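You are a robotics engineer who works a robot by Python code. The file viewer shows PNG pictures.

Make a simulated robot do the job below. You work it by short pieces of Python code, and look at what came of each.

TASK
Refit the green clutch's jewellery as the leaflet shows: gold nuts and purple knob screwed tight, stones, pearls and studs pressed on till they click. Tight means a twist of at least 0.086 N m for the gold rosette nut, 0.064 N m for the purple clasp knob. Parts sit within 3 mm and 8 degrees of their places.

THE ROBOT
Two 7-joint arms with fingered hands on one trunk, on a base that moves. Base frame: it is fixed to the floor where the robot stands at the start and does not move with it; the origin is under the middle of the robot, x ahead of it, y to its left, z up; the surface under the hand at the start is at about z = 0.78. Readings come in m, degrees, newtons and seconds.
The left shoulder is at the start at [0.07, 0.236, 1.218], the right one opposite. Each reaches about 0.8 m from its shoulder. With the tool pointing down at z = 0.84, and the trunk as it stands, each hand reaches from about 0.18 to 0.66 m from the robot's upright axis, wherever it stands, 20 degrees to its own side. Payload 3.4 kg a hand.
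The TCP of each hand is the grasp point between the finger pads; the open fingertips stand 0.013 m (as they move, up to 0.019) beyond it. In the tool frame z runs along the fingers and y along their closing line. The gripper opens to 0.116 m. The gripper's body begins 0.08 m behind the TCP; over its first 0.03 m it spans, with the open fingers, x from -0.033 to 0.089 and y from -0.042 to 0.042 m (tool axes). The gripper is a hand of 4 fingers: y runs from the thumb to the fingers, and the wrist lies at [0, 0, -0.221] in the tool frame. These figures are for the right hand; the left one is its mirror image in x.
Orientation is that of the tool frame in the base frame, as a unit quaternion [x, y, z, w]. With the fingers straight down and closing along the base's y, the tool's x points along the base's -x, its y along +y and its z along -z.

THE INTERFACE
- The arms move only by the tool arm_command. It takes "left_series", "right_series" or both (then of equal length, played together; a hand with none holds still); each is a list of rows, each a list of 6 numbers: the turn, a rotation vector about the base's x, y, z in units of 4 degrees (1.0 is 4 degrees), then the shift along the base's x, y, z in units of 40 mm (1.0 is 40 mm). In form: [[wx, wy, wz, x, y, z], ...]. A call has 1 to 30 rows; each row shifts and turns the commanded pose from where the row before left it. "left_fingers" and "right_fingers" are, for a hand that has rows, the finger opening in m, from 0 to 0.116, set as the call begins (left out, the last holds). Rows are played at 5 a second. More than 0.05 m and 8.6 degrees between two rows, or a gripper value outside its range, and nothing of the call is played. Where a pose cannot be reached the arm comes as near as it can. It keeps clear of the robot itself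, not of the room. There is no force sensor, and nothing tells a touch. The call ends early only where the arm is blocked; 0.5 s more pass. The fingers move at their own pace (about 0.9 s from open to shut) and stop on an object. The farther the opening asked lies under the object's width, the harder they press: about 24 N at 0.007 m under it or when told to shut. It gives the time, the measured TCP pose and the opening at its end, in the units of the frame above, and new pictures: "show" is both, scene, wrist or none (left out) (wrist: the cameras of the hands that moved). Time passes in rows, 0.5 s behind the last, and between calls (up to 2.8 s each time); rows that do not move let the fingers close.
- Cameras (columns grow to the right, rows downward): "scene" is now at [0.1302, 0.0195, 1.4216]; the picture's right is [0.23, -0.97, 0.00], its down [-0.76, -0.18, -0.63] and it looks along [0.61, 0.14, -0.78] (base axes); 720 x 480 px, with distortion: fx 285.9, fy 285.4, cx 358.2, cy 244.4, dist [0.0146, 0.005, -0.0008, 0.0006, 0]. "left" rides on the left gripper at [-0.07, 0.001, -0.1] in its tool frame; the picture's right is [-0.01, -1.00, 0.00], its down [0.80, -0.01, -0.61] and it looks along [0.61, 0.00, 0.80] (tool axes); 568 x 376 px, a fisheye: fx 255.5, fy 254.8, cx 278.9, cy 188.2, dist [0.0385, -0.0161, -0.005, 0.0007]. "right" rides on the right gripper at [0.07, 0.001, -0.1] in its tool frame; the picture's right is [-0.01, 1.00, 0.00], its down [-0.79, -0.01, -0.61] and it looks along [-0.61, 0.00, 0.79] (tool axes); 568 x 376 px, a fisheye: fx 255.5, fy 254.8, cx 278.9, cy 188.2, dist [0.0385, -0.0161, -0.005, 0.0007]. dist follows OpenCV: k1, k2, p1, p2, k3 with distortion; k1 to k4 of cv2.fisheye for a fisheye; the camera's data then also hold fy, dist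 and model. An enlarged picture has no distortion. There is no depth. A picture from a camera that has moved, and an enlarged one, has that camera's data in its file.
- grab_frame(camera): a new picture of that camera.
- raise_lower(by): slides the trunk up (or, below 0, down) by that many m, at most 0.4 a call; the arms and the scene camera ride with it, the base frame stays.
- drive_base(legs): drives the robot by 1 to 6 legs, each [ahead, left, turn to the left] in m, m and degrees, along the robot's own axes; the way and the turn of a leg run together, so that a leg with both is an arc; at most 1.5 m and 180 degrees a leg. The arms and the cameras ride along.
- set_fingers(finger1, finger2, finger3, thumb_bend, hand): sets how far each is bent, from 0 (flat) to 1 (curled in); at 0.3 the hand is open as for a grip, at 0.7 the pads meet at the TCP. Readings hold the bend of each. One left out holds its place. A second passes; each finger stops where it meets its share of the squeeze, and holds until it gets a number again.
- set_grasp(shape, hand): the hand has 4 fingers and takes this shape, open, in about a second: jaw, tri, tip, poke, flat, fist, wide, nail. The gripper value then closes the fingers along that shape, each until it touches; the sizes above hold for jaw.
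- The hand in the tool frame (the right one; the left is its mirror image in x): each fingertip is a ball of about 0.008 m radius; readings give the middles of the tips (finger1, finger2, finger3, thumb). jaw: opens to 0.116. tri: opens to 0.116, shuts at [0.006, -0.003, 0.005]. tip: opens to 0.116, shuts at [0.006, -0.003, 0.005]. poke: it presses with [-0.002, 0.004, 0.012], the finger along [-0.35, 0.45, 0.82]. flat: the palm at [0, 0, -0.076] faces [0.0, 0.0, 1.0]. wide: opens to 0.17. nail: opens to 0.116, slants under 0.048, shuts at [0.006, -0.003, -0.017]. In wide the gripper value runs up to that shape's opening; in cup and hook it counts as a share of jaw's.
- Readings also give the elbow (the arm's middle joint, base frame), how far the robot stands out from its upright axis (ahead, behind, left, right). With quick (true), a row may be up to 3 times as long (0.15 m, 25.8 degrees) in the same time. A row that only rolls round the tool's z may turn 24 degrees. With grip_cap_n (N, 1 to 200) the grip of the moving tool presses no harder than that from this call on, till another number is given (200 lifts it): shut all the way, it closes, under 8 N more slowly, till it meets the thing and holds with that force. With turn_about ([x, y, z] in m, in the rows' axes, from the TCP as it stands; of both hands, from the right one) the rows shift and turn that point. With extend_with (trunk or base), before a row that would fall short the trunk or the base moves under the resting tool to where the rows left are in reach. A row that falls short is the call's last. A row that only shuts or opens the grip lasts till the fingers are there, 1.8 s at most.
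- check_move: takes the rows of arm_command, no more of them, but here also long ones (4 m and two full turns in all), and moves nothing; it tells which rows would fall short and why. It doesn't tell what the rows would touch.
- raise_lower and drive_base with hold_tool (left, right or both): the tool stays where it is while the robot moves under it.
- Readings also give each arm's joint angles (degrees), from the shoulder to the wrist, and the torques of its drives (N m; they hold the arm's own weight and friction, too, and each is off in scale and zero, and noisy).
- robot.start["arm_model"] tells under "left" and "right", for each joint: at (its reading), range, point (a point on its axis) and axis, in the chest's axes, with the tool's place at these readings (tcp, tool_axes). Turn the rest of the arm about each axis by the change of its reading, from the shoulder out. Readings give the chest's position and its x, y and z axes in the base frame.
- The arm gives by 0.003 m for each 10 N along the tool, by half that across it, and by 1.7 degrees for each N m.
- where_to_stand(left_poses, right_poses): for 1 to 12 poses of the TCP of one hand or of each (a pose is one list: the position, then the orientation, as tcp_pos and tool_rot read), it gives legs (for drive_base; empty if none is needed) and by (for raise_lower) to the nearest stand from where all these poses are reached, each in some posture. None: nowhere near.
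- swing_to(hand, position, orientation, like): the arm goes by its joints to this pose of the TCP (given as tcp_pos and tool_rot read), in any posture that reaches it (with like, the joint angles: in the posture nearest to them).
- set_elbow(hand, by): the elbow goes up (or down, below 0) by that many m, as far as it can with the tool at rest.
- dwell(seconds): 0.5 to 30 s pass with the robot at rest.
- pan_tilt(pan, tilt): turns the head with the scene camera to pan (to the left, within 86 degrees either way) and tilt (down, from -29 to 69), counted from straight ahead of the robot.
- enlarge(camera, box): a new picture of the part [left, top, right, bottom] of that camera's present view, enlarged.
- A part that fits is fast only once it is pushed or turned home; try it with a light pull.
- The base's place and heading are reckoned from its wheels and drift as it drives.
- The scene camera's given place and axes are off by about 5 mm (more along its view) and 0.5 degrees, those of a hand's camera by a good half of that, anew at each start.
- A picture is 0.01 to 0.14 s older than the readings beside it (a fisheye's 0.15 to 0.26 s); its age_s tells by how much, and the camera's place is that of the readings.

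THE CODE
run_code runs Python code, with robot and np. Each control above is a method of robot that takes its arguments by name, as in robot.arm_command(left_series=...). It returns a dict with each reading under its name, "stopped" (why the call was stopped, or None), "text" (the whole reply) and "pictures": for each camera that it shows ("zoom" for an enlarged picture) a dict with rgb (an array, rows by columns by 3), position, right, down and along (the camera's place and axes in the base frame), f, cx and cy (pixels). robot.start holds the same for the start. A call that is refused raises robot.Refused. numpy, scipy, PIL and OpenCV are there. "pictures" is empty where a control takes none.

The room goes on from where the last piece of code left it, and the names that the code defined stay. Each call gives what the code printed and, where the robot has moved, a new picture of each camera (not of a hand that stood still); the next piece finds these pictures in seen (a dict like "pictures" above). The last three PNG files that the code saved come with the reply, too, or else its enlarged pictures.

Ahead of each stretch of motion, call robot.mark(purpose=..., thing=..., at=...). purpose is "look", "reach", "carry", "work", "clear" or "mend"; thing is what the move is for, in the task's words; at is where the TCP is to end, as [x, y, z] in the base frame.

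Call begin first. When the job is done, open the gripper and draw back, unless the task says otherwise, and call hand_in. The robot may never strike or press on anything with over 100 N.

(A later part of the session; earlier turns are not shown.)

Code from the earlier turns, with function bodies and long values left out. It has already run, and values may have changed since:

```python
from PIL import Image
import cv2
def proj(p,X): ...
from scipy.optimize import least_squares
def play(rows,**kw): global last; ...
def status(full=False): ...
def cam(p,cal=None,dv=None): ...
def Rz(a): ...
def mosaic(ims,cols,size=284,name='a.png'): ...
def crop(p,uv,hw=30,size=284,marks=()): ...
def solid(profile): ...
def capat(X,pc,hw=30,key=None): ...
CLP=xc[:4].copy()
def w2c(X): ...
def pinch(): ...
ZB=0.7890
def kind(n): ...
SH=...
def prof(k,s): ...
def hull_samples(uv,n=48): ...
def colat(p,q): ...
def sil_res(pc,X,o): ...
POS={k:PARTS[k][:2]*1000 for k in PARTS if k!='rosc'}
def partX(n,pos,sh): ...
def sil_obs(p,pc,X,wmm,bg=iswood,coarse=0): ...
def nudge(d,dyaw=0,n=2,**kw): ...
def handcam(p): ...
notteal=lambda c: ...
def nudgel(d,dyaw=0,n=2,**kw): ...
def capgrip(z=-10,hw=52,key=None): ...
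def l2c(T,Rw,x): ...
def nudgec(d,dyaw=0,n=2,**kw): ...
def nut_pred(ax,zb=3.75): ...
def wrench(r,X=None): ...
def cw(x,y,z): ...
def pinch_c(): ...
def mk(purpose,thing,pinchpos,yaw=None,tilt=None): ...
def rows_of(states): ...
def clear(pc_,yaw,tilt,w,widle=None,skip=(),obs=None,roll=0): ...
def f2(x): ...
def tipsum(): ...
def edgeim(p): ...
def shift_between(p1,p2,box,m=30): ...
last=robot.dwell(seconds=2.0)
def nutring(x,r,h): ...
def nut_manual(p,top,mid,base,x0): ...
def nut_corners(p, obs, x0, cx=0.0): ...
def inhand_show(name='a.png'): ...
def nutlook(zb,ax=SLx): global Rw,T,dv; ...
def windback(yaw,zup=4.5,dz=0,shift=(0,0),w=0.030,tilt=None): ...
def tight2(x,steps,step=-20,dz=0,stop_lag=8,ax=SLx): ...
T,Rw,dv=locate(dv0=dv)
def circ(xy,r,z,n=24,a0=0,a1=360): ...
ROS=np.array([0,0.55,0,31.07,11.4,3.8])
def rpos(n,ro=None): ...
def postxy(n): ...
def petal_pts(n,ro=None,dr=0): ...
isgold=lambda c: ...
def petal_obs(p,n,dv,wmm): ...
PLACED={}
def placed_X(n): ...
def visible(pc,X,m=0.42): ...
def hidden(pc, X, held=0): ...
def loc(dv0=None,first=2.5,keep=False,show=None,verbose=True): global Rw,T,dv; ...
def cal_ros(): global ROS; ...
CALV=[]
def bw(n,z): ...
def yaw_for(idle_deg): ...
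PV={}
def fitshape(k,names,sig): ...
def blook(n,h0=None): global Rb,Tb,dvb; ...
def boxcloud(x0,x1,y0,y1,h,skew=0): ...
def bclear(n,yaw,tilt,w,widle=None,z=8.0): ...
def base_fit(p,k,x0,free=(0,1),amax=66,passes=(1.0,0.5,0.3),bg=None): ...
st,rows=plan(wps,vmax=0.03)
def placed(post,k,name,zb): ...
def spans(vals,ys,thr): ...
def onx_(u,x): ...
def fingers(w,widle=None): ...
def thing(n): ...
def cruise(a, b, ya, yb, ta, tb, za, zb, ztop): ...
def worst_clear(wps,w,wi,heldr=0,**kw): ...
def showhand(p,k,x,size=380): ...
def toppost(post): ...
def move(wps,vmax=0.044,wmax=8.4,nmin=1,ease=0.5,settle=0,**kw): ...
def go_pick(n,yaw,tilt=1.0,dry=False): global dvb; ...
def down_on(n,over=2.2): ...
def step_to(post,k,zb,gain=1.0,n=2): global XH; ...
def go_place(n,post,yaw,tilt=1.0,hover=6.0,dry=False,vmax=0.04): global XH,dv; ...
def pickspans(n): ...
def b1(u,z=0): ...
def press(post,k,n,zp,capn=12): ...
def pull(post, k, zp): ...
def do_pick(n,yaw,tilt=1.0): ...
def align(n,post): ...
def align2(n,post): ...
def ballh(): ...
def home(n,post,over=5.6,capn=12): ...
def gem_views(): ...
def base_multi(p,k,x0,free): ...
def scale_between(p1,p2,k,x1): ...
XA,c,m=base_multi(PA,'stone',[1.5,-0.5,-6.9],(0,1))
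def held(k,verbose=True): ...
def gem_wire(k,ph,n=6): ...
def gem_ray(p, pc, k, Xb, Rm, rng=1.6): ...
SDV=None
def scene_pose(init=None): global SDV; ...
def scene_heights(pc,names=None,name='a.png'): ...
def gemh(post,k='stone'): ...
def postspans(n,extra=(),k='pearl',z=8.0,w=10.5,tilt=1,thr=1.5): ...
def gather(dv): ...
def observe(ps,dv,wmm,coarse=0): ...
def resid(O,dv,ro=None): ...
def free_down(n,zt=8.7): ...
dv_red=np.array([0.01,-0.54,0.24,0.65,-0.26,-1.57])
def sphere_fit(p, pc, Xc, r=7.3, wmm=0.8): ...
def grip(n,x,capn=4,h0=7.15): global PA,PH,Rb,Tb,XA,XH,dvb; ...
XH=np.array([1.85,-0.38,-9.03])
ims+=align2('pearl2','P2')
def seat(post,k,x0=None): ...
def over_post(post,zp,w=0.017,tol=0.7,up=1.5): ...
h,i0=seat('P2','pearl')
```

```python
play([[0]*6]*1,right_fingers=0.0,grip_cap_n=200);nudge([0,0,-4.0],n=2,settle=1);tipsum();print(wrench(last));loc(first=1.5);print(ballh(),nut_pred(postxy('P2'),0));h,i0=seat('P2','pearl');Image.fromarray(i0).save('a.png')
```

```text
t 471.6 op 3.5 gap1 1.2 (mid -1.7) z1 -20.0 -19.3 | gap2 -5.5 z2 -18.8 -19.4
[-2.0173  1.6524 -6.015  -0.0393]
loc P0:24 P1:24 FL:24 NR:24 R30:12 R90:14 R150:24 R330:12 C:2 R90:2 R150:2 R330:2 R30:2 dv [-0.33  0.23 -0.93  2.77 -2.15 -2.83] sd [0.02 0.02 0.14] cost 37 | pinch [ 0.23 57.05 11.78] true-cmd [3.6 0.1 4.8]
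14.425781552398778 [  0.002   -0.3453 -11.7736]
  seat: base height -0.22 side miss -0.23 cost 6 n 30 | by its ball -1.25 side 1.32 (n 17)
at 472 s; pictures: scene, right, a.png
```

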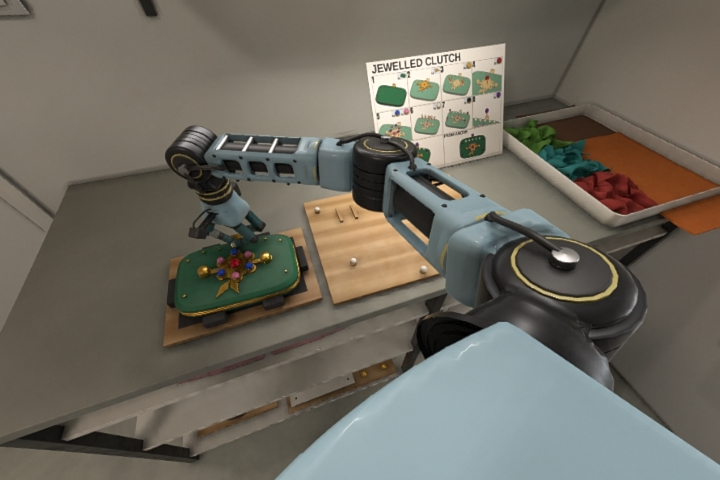

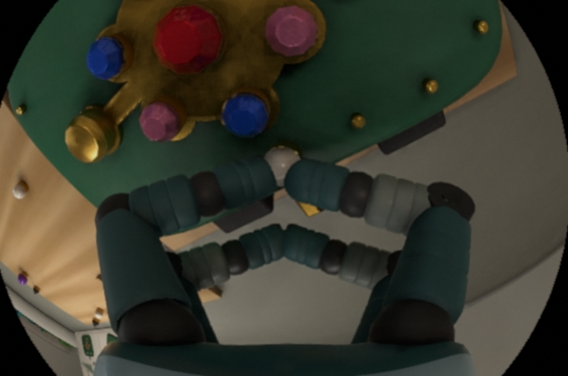

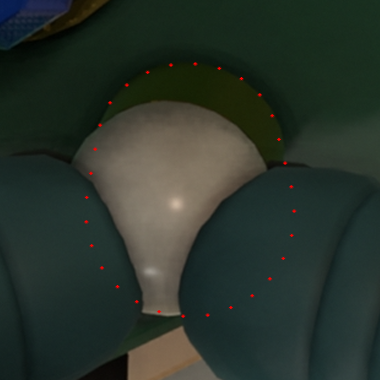

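```python
nudgel([0,-1.0,-1.5],n=1,settle=1);print(wrench(last));tipsum()
z=w2c(pinch())[0][2];print(z)
nudgel([0,0.8,6.2-z+1.0],n=2,settle=1,right_fingers=0.017);loc(first=1.5);print(wrench(last));h,i0=seat('P2','pearl')
play([[0]*6]*2,right_fingers=0.0,grip_cap_n=5);tipsum()
nudge([0,0,5.0],n=2,settle=1);loc(first=1.5);tipsum();print(wrench(last),ballh());h,i1=seat('P2','pearl');mosaic([i0,i1],2,380)
```

```text
[ -2.1801   2.2465 -10.4838   0.019 ]
  t 472.1 op 3.4 gap1 1.2 (mid -1.7) z1 -20.0 -19.3 | gap2 -5.5 z2 -18.8 -19.4
5.5078430441043436
loc P0:24 P1:24 FL:24 R30:8 R90:13 R150:22 R330:12 C:2 R90:2 R150:2 R330:2 R30:2 dv [-0.41  0.19 -0.92  4.   -3.85 -2.38] sd [0.03 0.02 0.13] cost 26 | pinch [ 0.5  57.01  8.39] true-cmd [ 3.5 -0.4  1.2]
[-0.095  -0.3771 -1.0141 -0.0745]
  seat: base height -0.33 side miss 0.09 cost 6 n 30 | by its ball -0.45 side 0.24 (n 24)
  t 474.8 op 8.0 gap1 13.8 (mid 0.7) z1 -17.1 -16.7 | gap2 -1.4 z2 -17.9 -18.0
loc P0:24 P1:24 FL:24 NR:24 R30:12 R90:14 R150:24 R330:12 C:2 R90:2 R150:2 R330:2 R30:2 dv [-0.33  0.24 -1.05  3.62 -4.03 -1.75] sd [0.02 0.02 0.14] cost 34 | pinch [ 0.23 56.96 14.44] true-cmd [ 3.5 -0.1  2.2]
  t 476.0 op 5.3 gap1 5.7 (mid -0.0) z1 -19.5 -18.1 | gap2 -3.9 z2 -17.7 -17.8
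[-1.4678 -1.3262 -0.4557  0.0365] 16.235512385951644
  seat: base height -0.48 side miss 0.04 cost 5 n 30 | by its ball -0.58 side 0.09 (n 23)
at 476 s; pictures: scene, right, a.png
```

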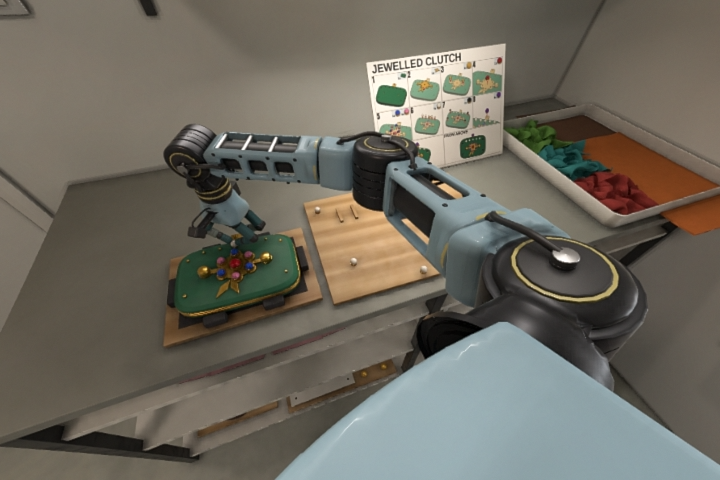

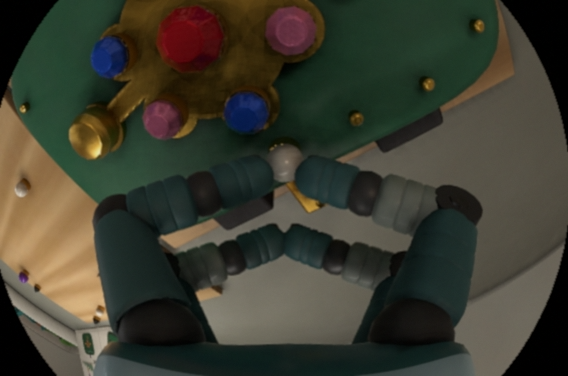

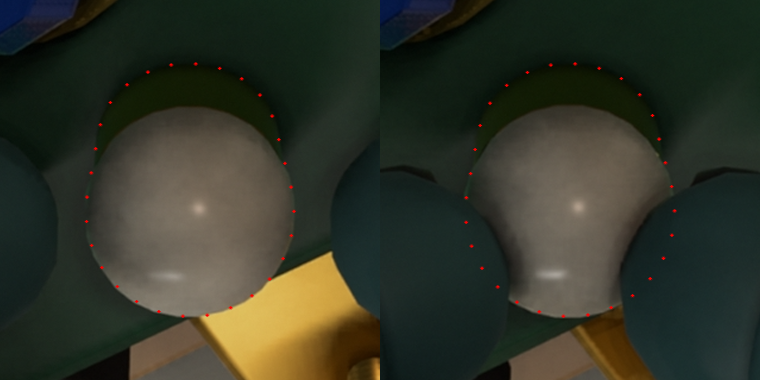

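```python
placed('P2','pearl','pearl2',-0.3)
OFB=np.array([-0.002,-.0035,-.0015])
def pick_pearl(n,yaw):
    go_pick(n,yaw);assert not last['stopped']
    x,h,ims=free_down(n)
    for i in range(2):
        if abs(x[0]+0.2)<1.15 and abs(x[1])<2.5 and h<9.9:break
        nudgel([(x[0]+0.2)*0.9,(x[1]+0.3)*0.6,min(0,8.7-h)],n=2,settle=1);x,im,h=blook(n)
    assert abs(x[0]+0.2)<1.5 and h<10
    h,c=grip(n,x,h0=h-0.1);ims.append(showhand(PA,'pearl',XA));mosaic(ims,3,380);assert abs(XA[0])<2.2 and c<25
    return ims
print([(y,clear([*postxy('P3'),8.0],y,1,17,10,skip=['P3'])) for y in(310,315,320,325,330)])
print([(y,bclear('pearl3',y,1,23)) for y in(225,235,245,250)])
ims=pick_pearl('pearl3',243)
ims.append(go_place('pearl3','P3',321,vmax=0.024,hover=7));mosaic(ims,4,380)
```

```text
[(310, [(2.3, 'SR'), (4.4, 'P4')]), (315, [(5.2, 'SR'), (6.6, 'P4')]), (320, [(5.8, 'P2'), (8.7, 'P4')]), (325, [(3.9, 'P2'), (11.1, 'P4')]), (330, [(1.8, 'P2'), (13.6, 'P4')])]
[(225, (6.2, 'black2')), (235, (6.0, 'black2')), (245, (6.6, 'railleaf')), (250, (4.1, 'railleaf'))]
(20, [3.0, 10.0, 13.0, 18.0, 25.0, 34.0, 32.0, 33.0, 36.0, 53.0, 61.0, 63.0, 61.0, 52.0, 27.0, 19.0, 11.0, 9.0, 9.0, 9.0, 7.0], 'ik 0.00', 'j7', array([-169., -135.]))
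board ['pearl3', 'black2', 'black3'] dv [-0.16  0.25  0.28  0.79  0.97 -0.97] height 22.9 +-0.2 pinch-cmd [1.5 4.9 2.4]
fit pearl [ -0.77  -1.15 -22.66  -0.    -0.2    0.  ] n 48 cost 7.5
  F [ 0.2 -0.   0. ]
  t 482.7 op 23.0 gap1 22.0 (mid 0.0) z1 -17.1 -17.5 | gap2 21.7 z2 -18.1 -18.1
board ['pearl3', 'black2'] dv [ 0.04  0.02  0.32  1.3   1.3  -0.62] height 10.0 +-0.2 pinch-cmd [2.2 4.2 3.9]
fit pearl [ -0.05   0.65 -10.14  -0.    -0.14   0.15] n 48 cost 5.7
board ['pearl3', 'black2'] dv [ 0.03  0.02  0.25  1.74  1.96 -1.58] height 8.0 +-0.2 pinch-cmd [1.9 3.8 3.2]
fit pearl [ 0.32  0.08 -8.01  0.   -0.12  0.11] n 48 cost 6.1
  t 485.4 op 7.6 gap1 11.7 (mid -0.7) z1 -17.9 -17.5 | gap2 -3.7 z2 -17.4 -18.1
no landmarks
  on board [-0.06  0.18 -7.92] cost 5 30
(23, [8.0, 15.0, 14.0, 14.0, 14.0, 20.0, 30.0, 37.0, 53.0, 58.0, 59.0, 61.0, 63.0, 66.0, 69.0, 50.0, 37.0, 33.0, 33.0, 29.0, 26.0, 21.0, 14.0, 2.0], 'ik 0.00', 'j7', array([-135., -161.]))
  t 491.0 op 7.2 gap1 10.6 (mid 0.4) z1 -16.7 -17.8 | gap2 -3.7 z2 -17.4 -18.1
loc P0:24 P1:24 NR:24 R30:14 R90:26 R150:8 R330:15 P2:16 R90:2 R330:2 R30:2 dv [-0.37  0.13 -1.1   2.53 -4.04 -1.61] sd [0.02 0.03 0.19] cost 24 | pinch [31.43 55.47 19.01] true-cmd [2.2 2.  1.4]
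  in hand [-0.06  0.3  -8.46] cost 5 n 30 gem shift [3, -3, 0.69]
  base [31.78 55.32 10.55] miss [-0.31 -1.86]
at 491 s; pictures: scene, right, a.png
```

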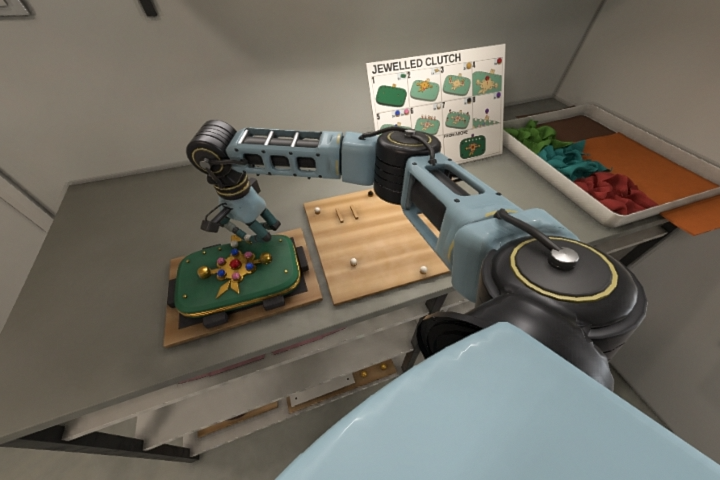

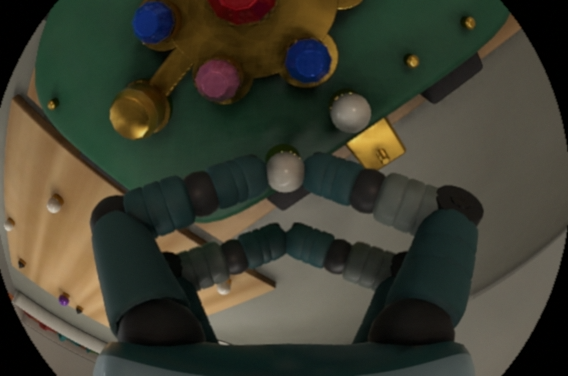

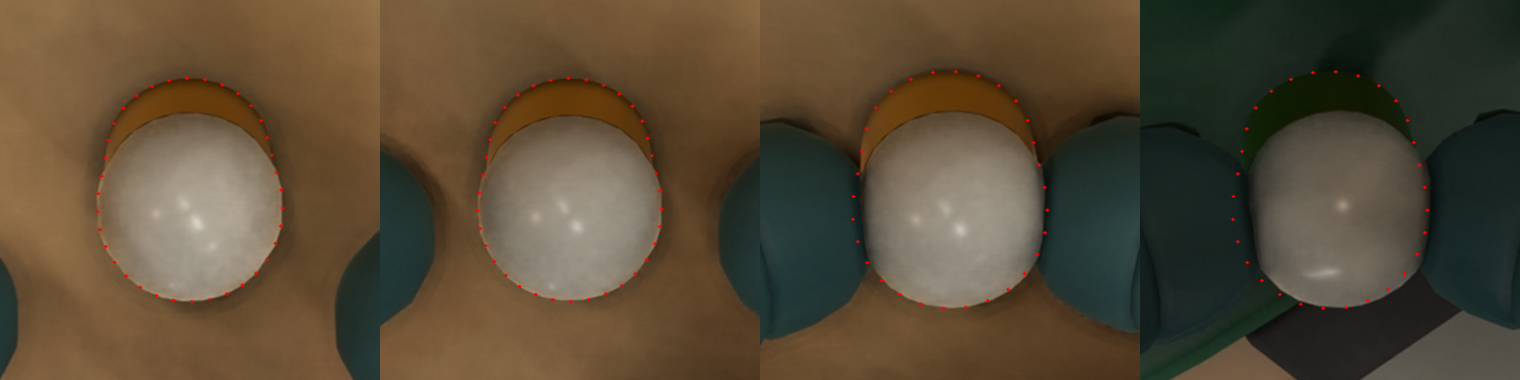

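```python
DV0=np.array([0,0,-0.9,2.5,-3.0,-1.5])
def slide_on(post,k):
    top=toppost(post);ims=[step_to(post,k,top+0.9,gain=0.85)]
    for i in range(5):
        b=l2c(T,Rw,XH);m=np.linalg.norm(b[:2]-postxy(post));assert last['right_opening']>0.003,'grip empty'
        if b[2]<top-1.3 and m<1.4:return ims
        z=top-2.3 if m<1.0 else (top-1.6 if m<1.6 else min(b[2]-0.3,top-0.2))
        x0=XH.copy();ims.append(step_to(post,k,z,gain=0.85));assert np.abs(XH-x0).max()<0.9,'shifted in the hand'
    raise RuntimeError('not aligned')
def shoulder_press(n,post,zs=12.8,capn=18,push=5.5):
    k=kind(n);mk('work',thing(n),cw(*postxy(post),zs-1))
    over_post(post,zs,up=1.0);h0,i0=seat(post,k)
    play([[0]*6]*1,right_fingers=0.0,grip_cap_n=capn);nudge([0,0,-push],n=3,settle=1);tipsum();F=wrench(last);print('  F',F[:3].round(1));loc(first=1.5);h1,i1=seat(post,k)
    return h0,F[2],[i0,i1]
def low_pull(n,post,h0):
    k=kind(n);d=postxy(post)-pinch_c()[:2];z=w2c(pinch())[0][2]
    nudgec([d[0]*0.5,d[1]*0.5,6.6-z],n=2,settle=1,right_fingers=0.017);loc(first=1.5);h1,i0=seat(post,k)
    play([[0]*6]*2,right_fingers=0.0,grip_cap_n=5);tipsum();print('  tips at %.1f'%ballh())
    nudge([0,0,6.0],n=2,settle=1);loc(first=1.5);tipsum();h2,i1=seat(post,k);print('  loose %.2f pressed %.2f pulled %.2f'%(h0,h1,h2));return h1,h2,[i0,i1]
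ims=slide_on('P3','pearl')[-1:];mosaic(ims,1,380)
h0,Fz,i=shoulder_press('pearl3','P3');ims+=i;mosaic(ims,3,380)
```

```text
loc P0:24 P1:24 NR:24 R30:14 R90:26 R330:14 P2:17 R90:2 R30:2 dv [-0.14  0.25 -1.07  2.63 -2.43 -0.98] sd [0.02 0.03 0.2 ] cost 16 | pinch [32.16 57.54 15.86] true-cmd [2.7 1.5 2.7]
  in hand [-0.06  0.17 -8.56] cost 4 n 30 gem shift [-1, -4, 0.79]
  asked [ 0.26  1.58 -4.45] went [ 0.73  2.07 -3.14] base 7.31 miss [0.31 0.28] F [ 0.1 -0.2 -0.9]
loc P0:24 P1:23 NR:24 R30:14 R90:26 R330:14 P2:30 R90:2 R330:2 R30:2 dv [-0.32  0.26 -1.1   3.19 -4.38 -2.15] sd [0.02 0.03 0.18] cost 24 | pinch [32.11 57.77 10.94] true-cmd [3.2 1.3 2.2]
  in hand [-0.06  0.17 -8.76] cost 4 n 30 gem shift [-2, -4, 0.76]
  asked [-0.26 -0.23 -4.41] went [-0.05  0.23 -4.93] base 2.18 miss [0.25 0.51] F [ 0.5 -0.  -0.2]
loc P0:24 P1:23 NR:24 R30:14 R90:26 R330:14 P2:30 R90:2 R30:2 dv [-0.33  0.28 -1.02  2.54 -3.32 -2.94] sd [0.02 0.03 0.19] cost 23 | pinch [33.05 57.37 11.58] true-cmd [ 3.4  0.3 -0. ]
  post in the hand [  0.8   -0.68 -11.57]
loc P0:24 P1:24 NR:24 R30:15 R90:26 R330:14 P2:30 R90:2 R330:2 R30:2 dv [-0.3   0.23 -1.14  2.76 -4.02 -2.04] sd [0.02 0.03 0.19] cost 37 | pinch [32.31 56.95 13.92] true-cmd [3.5 0.4 1.3]
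  post in the hand [  0.04  -0.41 -13.92]
  seat: base height 1.40 side miss 0.29 cost 3 n 30 | by its ball 1.23 side 0.36 (n 30)
  t 496.8 op 4.9 gap1 3.4 (mid 0.1) z1 -19.5 -19.9 | gap2 -6.0 z2 -19.0 -19.1
  F [-0.7  1.1 -8.9]
loc P0:24 P1:24 NR:24 R30:15 R90:26 R330:14 P2:17 R90:2 R330:2 R30:2 dv [-0.39  0.28 -1.07  2.19 -3.43 -2.62] sd [0.02 0.03 0.18] cost 27 | pinch [32.51 57.01 13.83] true-cmd [3.5 0.2 6.7]
  seat: base height -0.71 side miss 0.11 cost 6 n 30 | by its ball -1.04 side 0.47 (n 18)
at 497 s; pictures: scene, right, a.png
```

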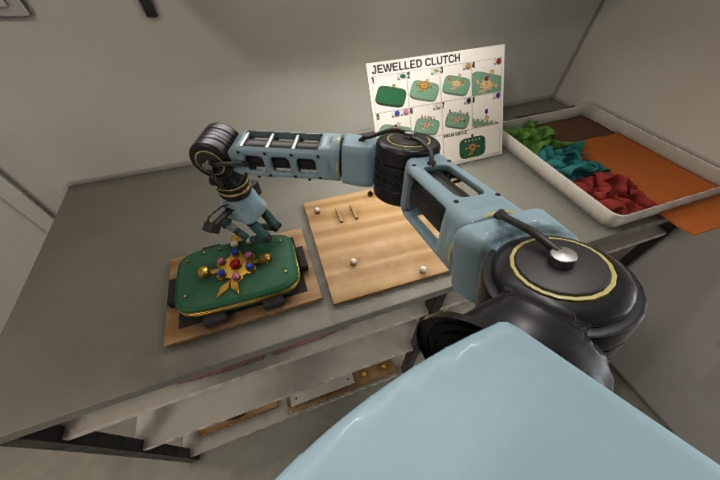

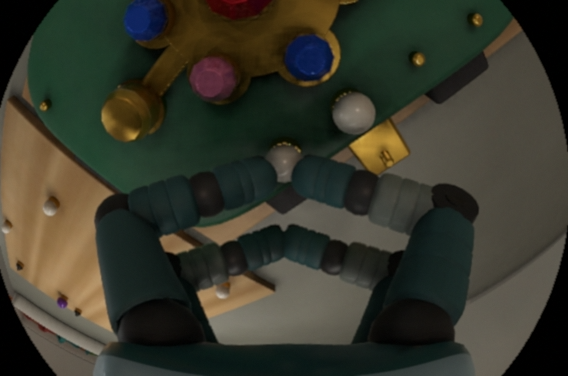

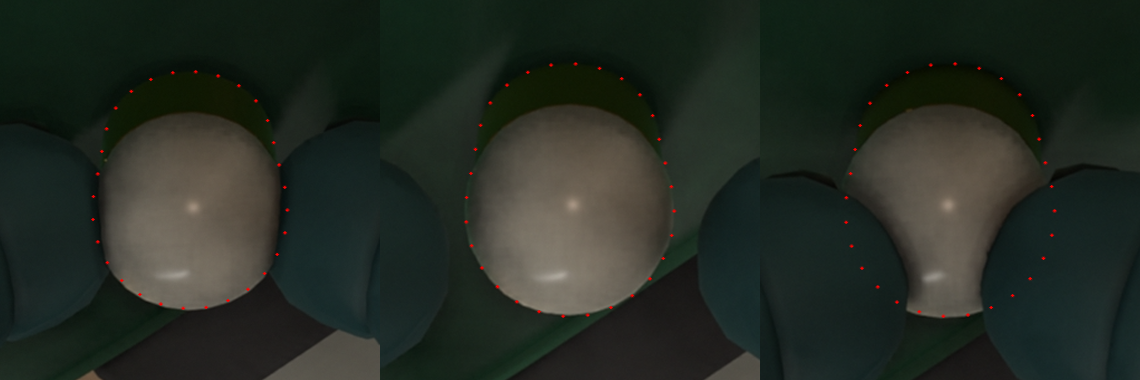

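```python
h1,h2,i=low_pull('pearl3','P3',h0);mosaic(i,2,380)
assert h2<0.3;placed('P3','pearl','pearl3',-0.3)
print([(y,clear([*postxy('P4'),8.0],y,1,17,10,skip=['P4'])) for y in(285,295,305,315,325)]);pickspans('pearl5')
```

```text
loc P0:24 P1:24 P4:16 NR:24 R30:13 R90:26 R330:14 P2:25 R90:2 R330:2 R30:2 dv [-0.36  0.14 -1.    2.16 -3.7  -3.02] sd [0.02 0.02 0.09] cost 28 | pinch [32.86 56.9   8.38] true-cmd [ 3.3 -0.4  1.8]
  seat: base height -0.52 side miss 0.07 cost 9 n 30 | by its ball -0.37 side 0.11 (n 30)
  t 499.5 op 8.4 gap1 11.2 (mid 0.2) z1 -17.9 -16.9 | gap2 -1.4 z2 -19.5 -18.7
  tips at 8.8
loc P0:24 P1:24 NR:24 R30:14 R90:26 R330:14 P2:16 R90:2 R330:2 R30:2 dv [-0.44  0.05 -1.2   1.78 -4.05 -1.07] sd [0.02 0.03 0.19] cost 24 | pinch [32.11 57.12 14.61] true-cmd [3.5 0.4 2. ]
  t 500.5 op 6.4 gap1 7.8 (mid -0.3) z1 -19.6 -19.0 | gap2 -2.4 z2 -17.6 -17.9
  seat: base height -0.51 side miss 0.08 cost 6 n 30 | by its ball -0.62 side 0.10 (n 23)
  loose 1.40 pressed -0.52 pulled -0.51
[(285, [(3.3, 'SR'), (3.1, 'FR')]), (295, [(10.5, 'SR'), (7.7, 'FR')]), (305, [(10.0, 'FR'), (12.7, 'FR')]), (315, [(6.5, 'FR'), (18.1, 'FR')]), (325, [(3.9, 'FR'), (23.5, 'FR')])]
pearl5 [(-40, 285)]
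at 501 s; pictures: scene, a.png
```

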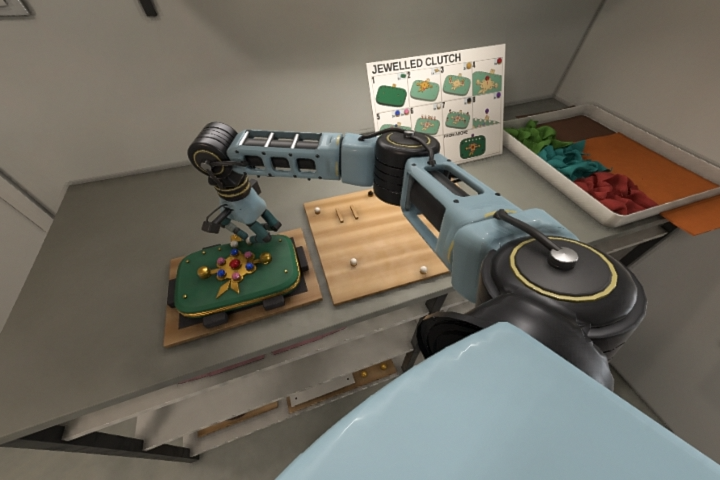

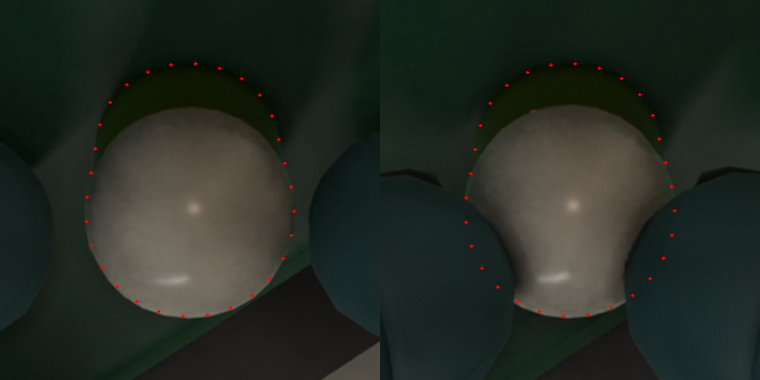

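```python
R0=ROS.copy();print(len(CALV));cal_ros();R1=ROS.copy();ROS=R0
ims=pick_pearl('pearl5',272)
pcs=scene_pose();hs=scene_heights(pcs,name='b.png')
```

```text
8
ROS [-0.08   0.629 -0.058 31.053 11.541  3.653] sd [0.04 0.03 0.02 0.04 0.02 0.11] cost 97
(14, [2.0, 10.0, 16.0, 29.0, 32.0, 36.0, 50.0, 59.0, 55.0, 57.0, 55.0, 41.0, 33.0, 19.0, 6.0], 'ik 0.00', 'j7', array([-159., -132.]))
board ['pearl5', 'black2', 'black4'] dv [-0.29  0.3   0.12 -0.32  1.05 -1.43] height 24.0 +-0.2 pinch-cmd [-1.8  4.1  3.5]
fit pearl [ -0.48  -3.92 -23.68   0.    -0.21  -0.07] n 48 cost 7.6
  F [ 0.6  0.2 -2.2]
  t 505.1 op 23.5 gap1 23.8 (mid -0.6) z1 -17.8 -18.4 | gap2 21.2 z2 -17.9 -17.4
board ['pearl5', 'black4', 'knob'] dv [-0.24  0.27  0.26 -0.81  0.82  0.24] height 9.3 +-0.2 pinch-cmd [-0.7  3.6  4.2]
fit pearl [ 0.32  0.86 -9.22 -0.   -0.13  0.08] n 40 cost 5.1
  t 506.9 op 7.5 gap1 11.3 (mid 0.1) z1 -18.1 -16.6 | gap2 -3.5 z2 -18.3 -17.4
board ['black2', 'black4', 'knob'] dv [-0.25  0.33  0.23 -0.34  0.45 -0.95] height 8.2 +-0.4 pinch-cmd [-0.3  3.2  3.1]
  on board [ 0.48 -0.28 -8.51] cost 3 30
scene P0:24 P1:24 P4:24 FL:24 FR:24 NL:24 NR:24 R30:16 R90:13 R150:13 R210:20 R270:12 R330:22 [-0.07 -0.31 -1.05 -1.9   1.66  6.12] cost 32
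C above seat 0.38 sideways -0.12
R90 above seat 0.65 sideways -0.11
R150 above seat 0.53 sideways -0.10
R210 above seat 0.48 sideways 0.05
R270 above seat 0.62 sideways -0.16
R330 above seat 0.72 sideways -0.47
R30 above seat 0.58 sideways -0.07
P2 above seat -0.03 sideways 0.04
P3 above seat -0.09 sideways 0.03
at 507 s; pictures: scene, right, a.png, b.png
```

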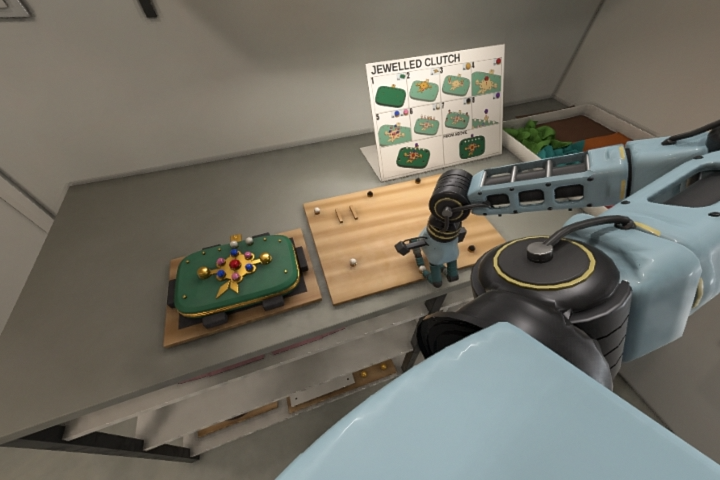

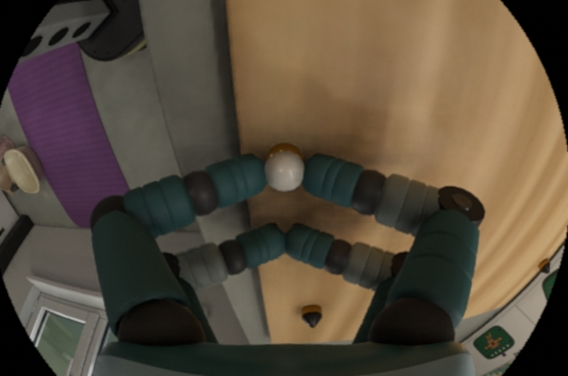

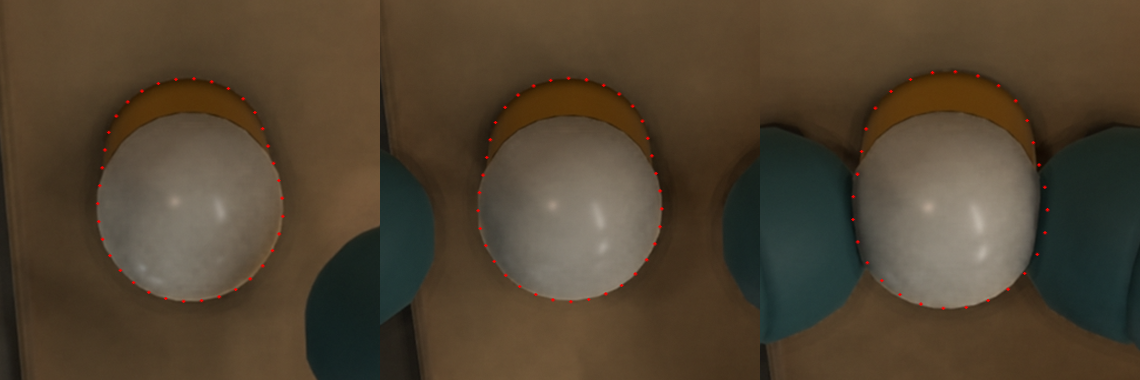

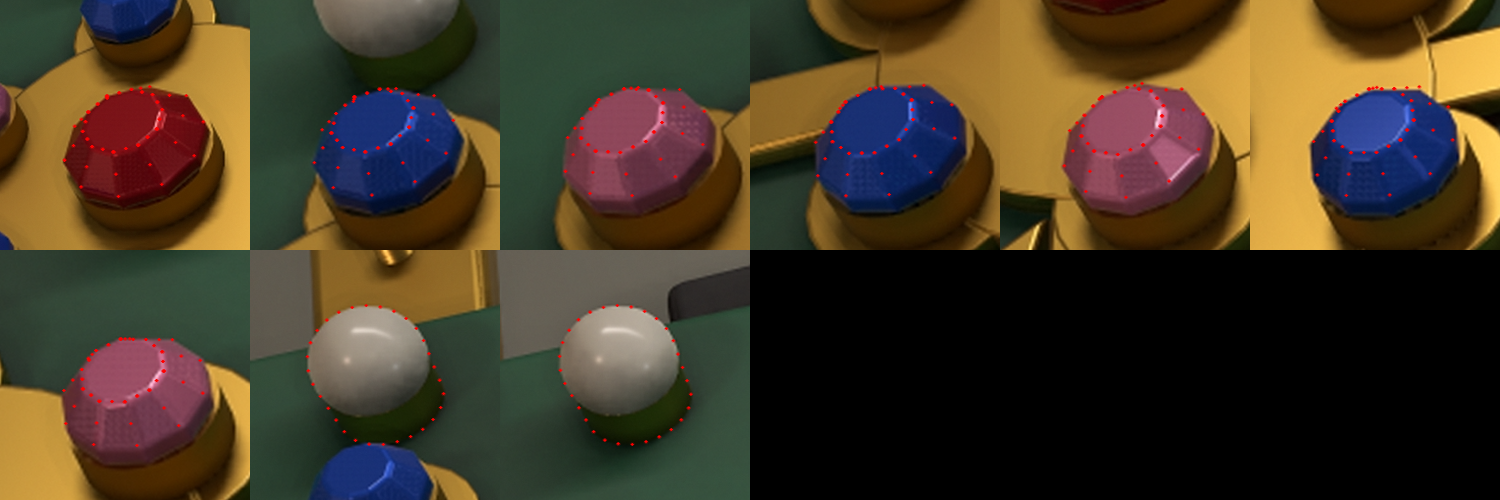

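```python
ims=[]
for n in['R210','R270','R330','C','R30','R150']:
    k=PLACED[n][0];p=capat(cw(*postxy(n),9),pcs,hw=7);q=cam(p,None,SDV);c=proj(q,cw(*postxy(n),8))[0];kk=p['f']/np.linalg.norm(cw(0,0,0)-q['position'])*1e-3;hw=kk*15
    im=np.clip((p['rgb']/255.)**0.6*290,0,255).astype(np.uint8);S=500/(2*hw);M=np.array([[S,0,250-S*c[0]],[0,S,250-S*c[1]]]);im=cv2.warpAffine(im,M,(500,500),flags=cv2.INTER_CUBIC)
    def dr(X,col):
        for u in proj(q,X):cv2.circle(im,tuple(int(round(v)) for v in(M@np.r_[u,1])),1,col,-1)
    for z,col in((3.7,(255,0,0)),):
        dr(circ(postxy(n),SH[k][0],z,14,200,340),col);dr(circ(postxy(n),SH[k][0],z+6.05,14,200,340),col);dr(circ(postxy(n),SH[k][4],z+SH[k][5],20),col)
    if n!='C':dr(petal_pts(n)[::2],(0,255,255))
    ims.append(im)
mosaic(ims,3,500);print(kk,p['f'])
```

```text
7.070909741453035 4567.2
at 507 s; pictures: a.png
```

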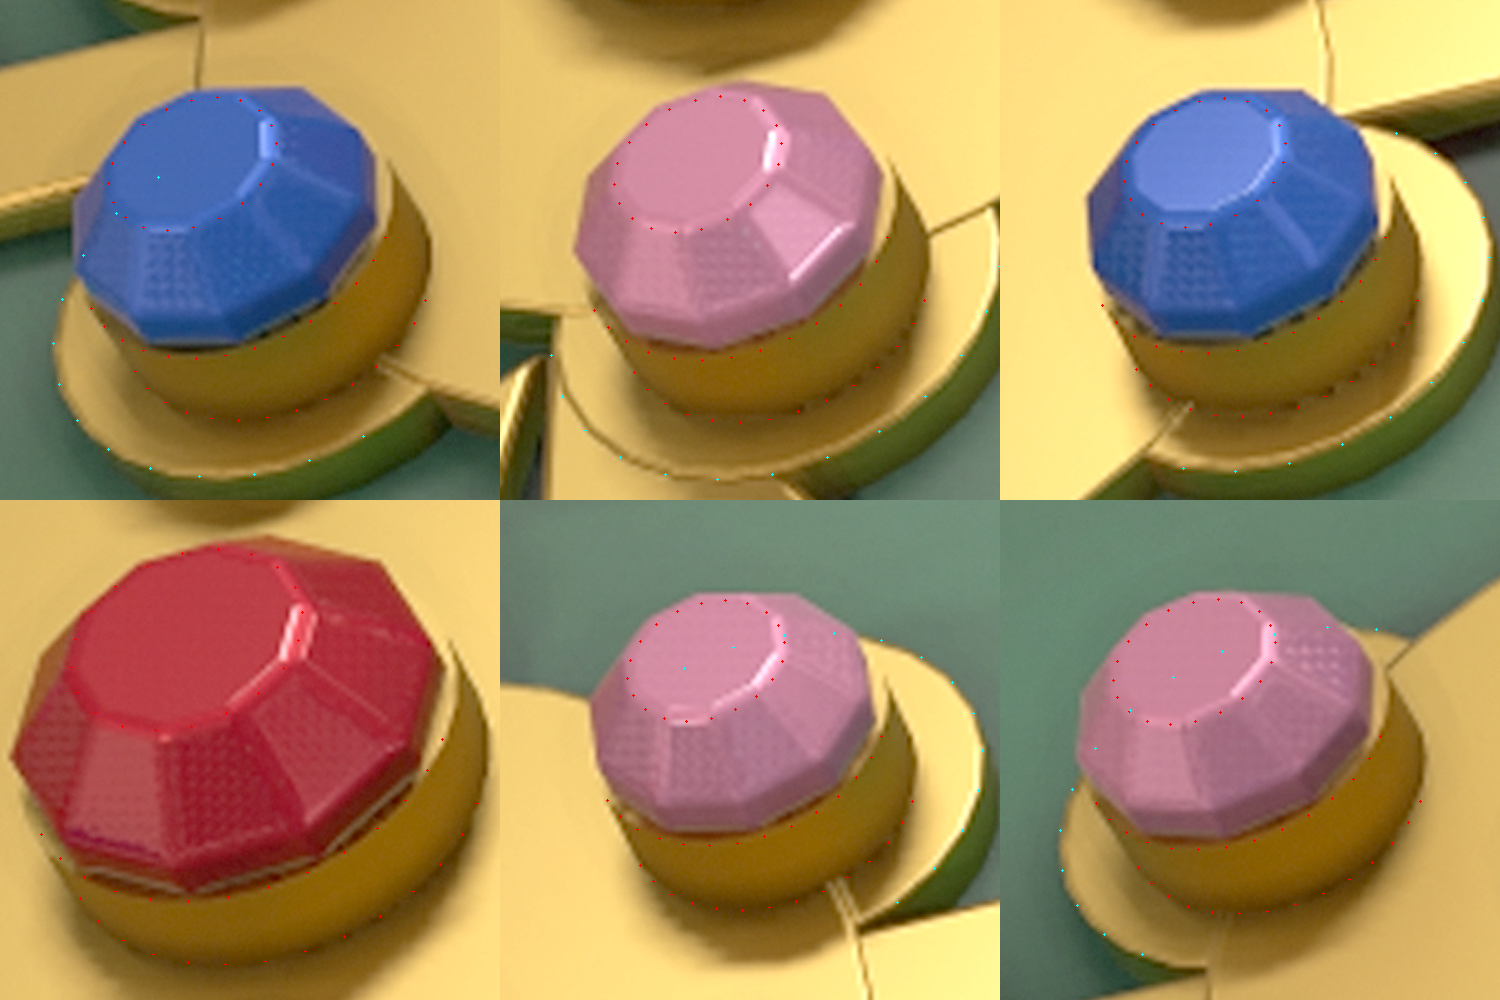

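```python
def rim_edges(p,pc,ctr,Rm,R_,z,amid,half=55,w=0.7,n=25):
    a=np.radians(amid+np.linspace(-half,half,n));P=lambda R_,z,d=(0,0):proj(pc,ctr+np.c_[d[0]+R_*np.cos(a),d[1]+R_*np.sin(a),z+0*a]*1e-3@Rm.T)
    uv=P(R_,z);t=np.gradient(uv,axis=0);nn=np.c_[t[:,1],-t[:,0]];nn/=np.linalg.norm(nn,axis=1)[:,None];up=P(R_,z+1)-uv;nn*=np.sign((up*nn).sum(1))[:,None];g=(up*nn).sum(1)
    s=np.arange(-1.6,1.61,0.05);prof_=np.stack([colat(p,uv+nn*(g*v)[:,None]).mean(0) for v in s]);return s,prof_
import matplotlib
from PIL import ImageDraw
rows=[]
def strip(p,pc,ctr,Rm,k,label):
    # unrolled near side of the collar: height 0..8 mm across, colour averaged round the near side
    d=Rm.T@(pc['position']-ctr);am=np.degrees(np.arctan2(d[1],d[0]));a=np.radians(am+np.linspace(-45,45,60));zs=np.arange(-2,9,0.02)
    X=np.array([np.c_[SH[k][0]*np.cos(a),SH[k][0]*np.sin(a),z+0*a] for z in zs]).reshape(-1,3)*1e-3@Rm.T+ctr
    im=colat(p,proj(pc,X)).reshape(len(zs),len(a),3)[::-1];im=np.clip((im/255.)**0.6*300,0,255).astype(np.uint8);im=cv2.resize(im,(110,len(zs)))
    for z in(0,6.05):im[int((9-z)/0.02),::6]=(255,0,0);im[int((9-z)/0.02),1::6]=(255,0,0)
    cv2.putText(im,label,(2,545),0,0.45,(255,255,255),1);return im
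for n in['blue2','pink1','blue3','red']:
    p=PV[n];pc=cam(p,None,dv_red);xy=POS[n].copy();k=kind(n)
    for _ in range(2):
        o=sil_obs(p,pc,partX(n,xy,SH[k]),0.6);Xc=lambda xy:np.r_[xy*1e-3,ZB]+solid([(SH[k][0],0),(SH[k][0],0.1)]);up_=(proj(pc,Xc(xy))@o['nn'].T).max(0)>(proj(pc,partX(n,xy,SH[k]))@o['nn'].T).max(0)-0.2;o['w']=o['w']*up_
        xy=least_squares(lambda z:sil_res(pc,Xc(z),o),xy,loss='soft_l1').x
    rows.append(strip(p,pc,np.r_[xy*1e-3,ZB],np.eye(3),k,'board '+n))
for n in['R30','R90','R150','R210','R270','R330','C']:
    p=capat(cw(*postxy(n),9),pcs,hw=12);rows.append(strip(p,cam(p,None,SDV),cw(*postxy(n),3.7),Rz(CLP[3]),PLACED[n][0],n))
for n in['P2','P3']:
    p=capat(cw(*postxy(n),6),pcs,hw=12);rows.append(strip(p,cam(p,None,SDV),cw(*postxy(n),0),Rz(CLP[3]),'pearl',n))
Image.fromarray(np.concatenate(rows,1)).save('a.png')
```

```text
Traceback (most recent call last):
  File "code236", line 5, in <module>
    import matplotlib
ModuleNotFoundError: No module named 'matplotlib'
at 507 s; pictures: none, as the robot has not moved
```

```python
import inspect
print(postspans('P4'))
im=go_place('pearl5','P4',300,vmax=0.024,hover=7)
mosaic([im],1,480); status()
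```

```text
([(30, 35), (285, 330)], 12.4)
(20, [79.0, 81.0, 85.0, 94.0, 112.0, 104.0, 89.0, 74.0, 62.0, 53.0, 52.0, 60.0, 66.0, 56.0, 42.0, 34.0, 30.0, 26.0, 22.0, 15.0, 2.0], 'ik 0.00', 'j7', array([-132., -140.]))
  t 511.5 op 6.8 gap1 10.5 (mid -0.3) z1 -17.8 -17.9 | gap2 -3.5 z2 -18.3 -17.4
loc NR:24 R30:26 R330:13 P2:31 P3:35 R30:2 dv [-0.4   0.36 -1.3   0.87 -3.03 -1.52] sd [0.03 0.03 0.28] cost 15 | pinch [64.39 56.33 19.89] true-cmd [3.2 1.8 1.7]
  in hand [ 0.48 -0.56 -9.42] cost 3 n 30 gem shift [3, -6, 0.77]
  base [63.81 56.52 10.46] miss [-0.38 -0.65]
t 511.5 stop None tcp [0.6675 0.3832 0.8351] yaw 300.0 err mm [1.7 5.2 3. ] deg [-0.19  0.05 -0.  ] open 0.0068
  q [74.1, 42.2, -76.2, 83.6, -102.9, 92.4, -139.8] tau [13.3, 1.29, 6.06, 1.19, -0.01, -0.07, -0.07]
at 511 s; pictures: scene, right, a.png
```

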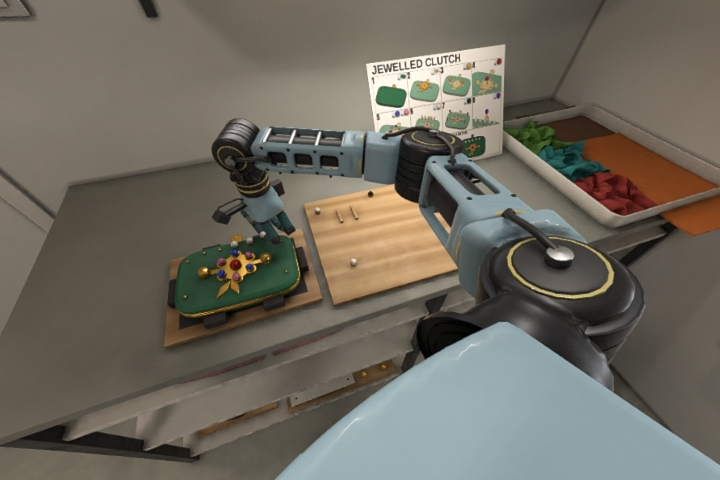

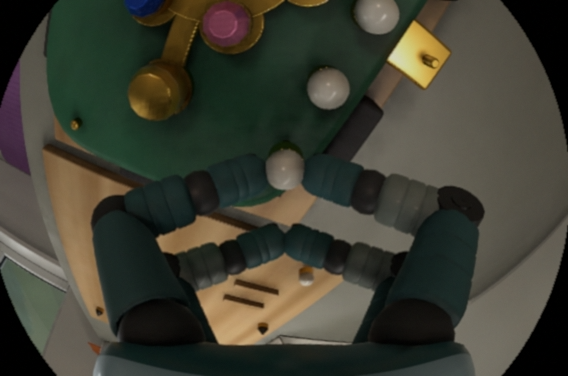

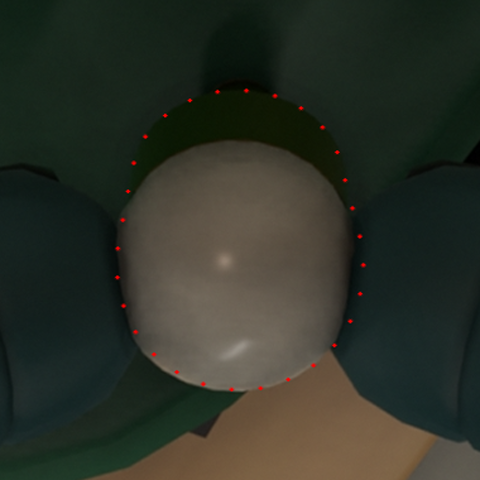

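```python
ims=slide_on('P4','pearl'); mosaic(ims,3,380); print(l2c(T,Rw,XH), postxy('P4'), toppost('P4'))
```

```text
loc NR:24 R30:26 R330:14 P2:28 P3:36 R30:2 dv [-0.5   0.14 -1.16  1.94 -3.17 -1.04] sd [0.03 0.04 0.28] cost 16 | pinch [65.8  56.75 16.02] true-cmd [3.  0.7 2.2]
  in hand [ 0.48 -0.56 -9.42] cost 3 n 30 gem shift [3, -6, 0.77]
  asked [ 0.32  0.55 -4.36] went [ 1.41  0.42 -3.88] base 6.59 miss [ 1.03 -0.2 ] F [ 0.2  0.1 -0.5]
loc NR:24 R30:26 R330:14 P2:22 P3:36 R30:2 dv [-0.37  0.17 -1.25  0.67 -3.8  -0.95] sd [0.03 0.05 0.27] cost 14 | pinch [65.8  57.7  13.15] true-cmd [ 3.8 -0.1  2.3]
  in hand [ 0.48 -0.59 -9.48] cost 3 n 30 gem shift [3, -6, 0.77]
  asked [-0.88  0.17 -2.99] went [ 0.    0.96 -2.87] base 3.66 miss [1.03 0.77] F [-0.   0.5 -2.1]
[65.217  57.9433  3.661 ] [64.1892 57.1745] 5.2
at 513 s; pictures: scene, right, a.png
```

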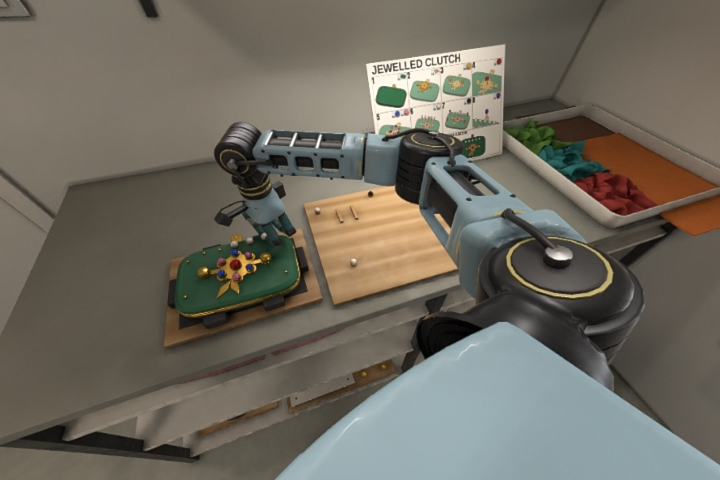

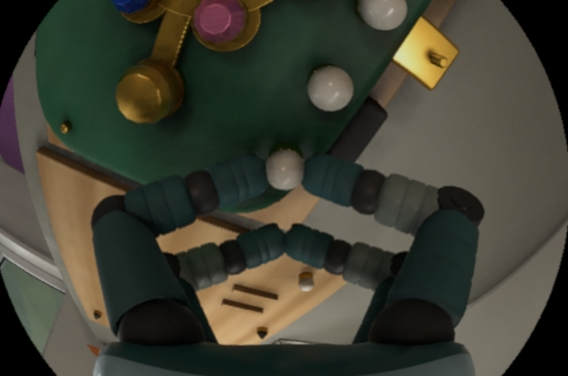

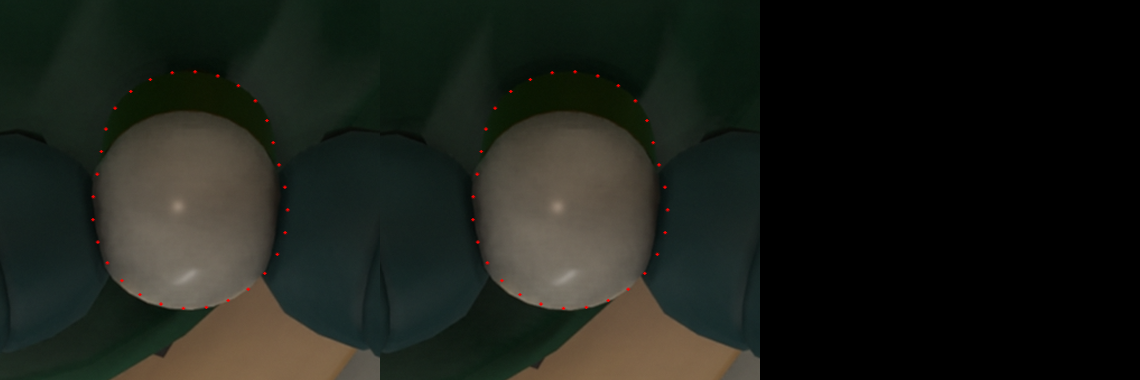

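```python
im=step_to('P4','pearl',2.0,gain=0.9); mosaic([im],1,380); tipsum()
```

```text
loc NR:24 R30:26 R330:13 P2:33 P3:34 R30:2 dv [-0.41  0.27 -1.25  1.74 -3.47 -1.64] sd [0.03 0.05 0.26] cost 14 | pinch [64.57 57.25 10.7 ] true-cmd [4.1 0.2 1.5]
  in hand [ 0.48 -0.52 -9.43] cost 6 n 30 gem shift [3, -6, 0.75]
  asked [-0.93 -0.69 -1.66] went [-1.23 -0.46 -2.44] base 1.27 miss [-0.17  0.26] F [-0.2 -0.7  1.5]
  t 513.9 op 6.8 gap1 10.5 (mid -0.3) z1 -17.8 -17.9 | gap2 -3.5 z2 -18.3 -17.4
at 514 s; pictures: scene, a.png
```

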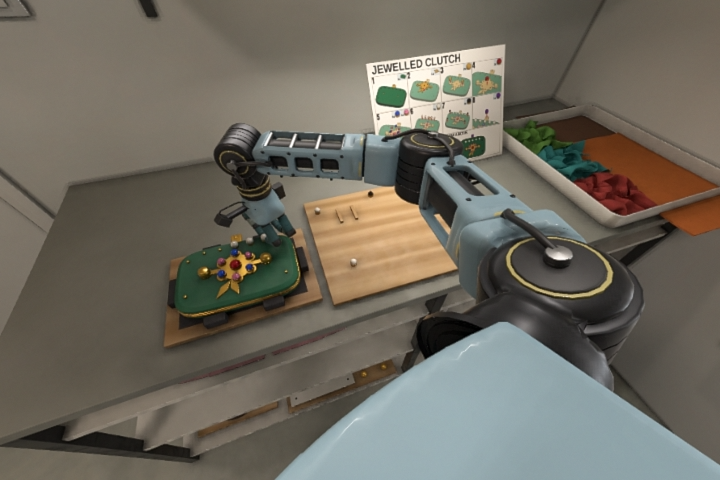

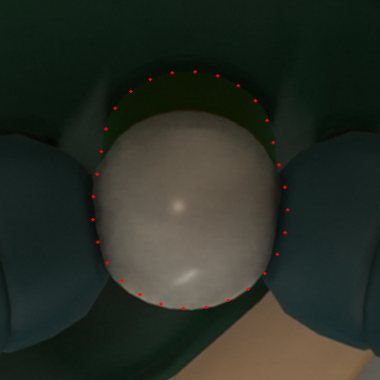

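```python
h0,Fz,ims=shoulder_press('pearl5','P4'); mosaic(ims,2,380); print(h0,Fz)
```

```text
loc NR:24 R30:26 R330:13 P2:34 P3:34 R30:2 dv [-0.43  0.3  -1.26  1.89 -3.89 -0.79] sd [0.03 0.04 0.27] cost 16 | pinch [63.72 56.25 13.91] true-cmd [3.1 0.6 1.6]
  post in the hand [ -0.75  -0.75 -13.91]
  seat: base height 0.82 side miss -0.04 cost 4 n 30 | by its ball 0.78 side 0.03 (n 30)
  t 517.5 op 4.3 gap1 4.5 (mid 0.8) z1 -19.3 -18.7 | gap2 -6.0 z2 -18.7 -19.4
  F [-3.2  1.1 -9.5]
loc NR:24 R30:26 R330:13 P2:35 P3:34 R30:2 dv [-0.6   0.28 -1.26  1.88 -5.38 -0.81] sd [0.03 0.04 0.28] cost 18 | pinch [63.77 56.63 13.57] true-cmd [3.5 0.6 6.8]
  seat: base height -0.54 side miss 0.01 cost 4 n 30 | by its ball -0.99 side -0.04 (n 16)
0.8154251597624063 -9.4987574107106
at 518 s; pictures: scene, a.png
```

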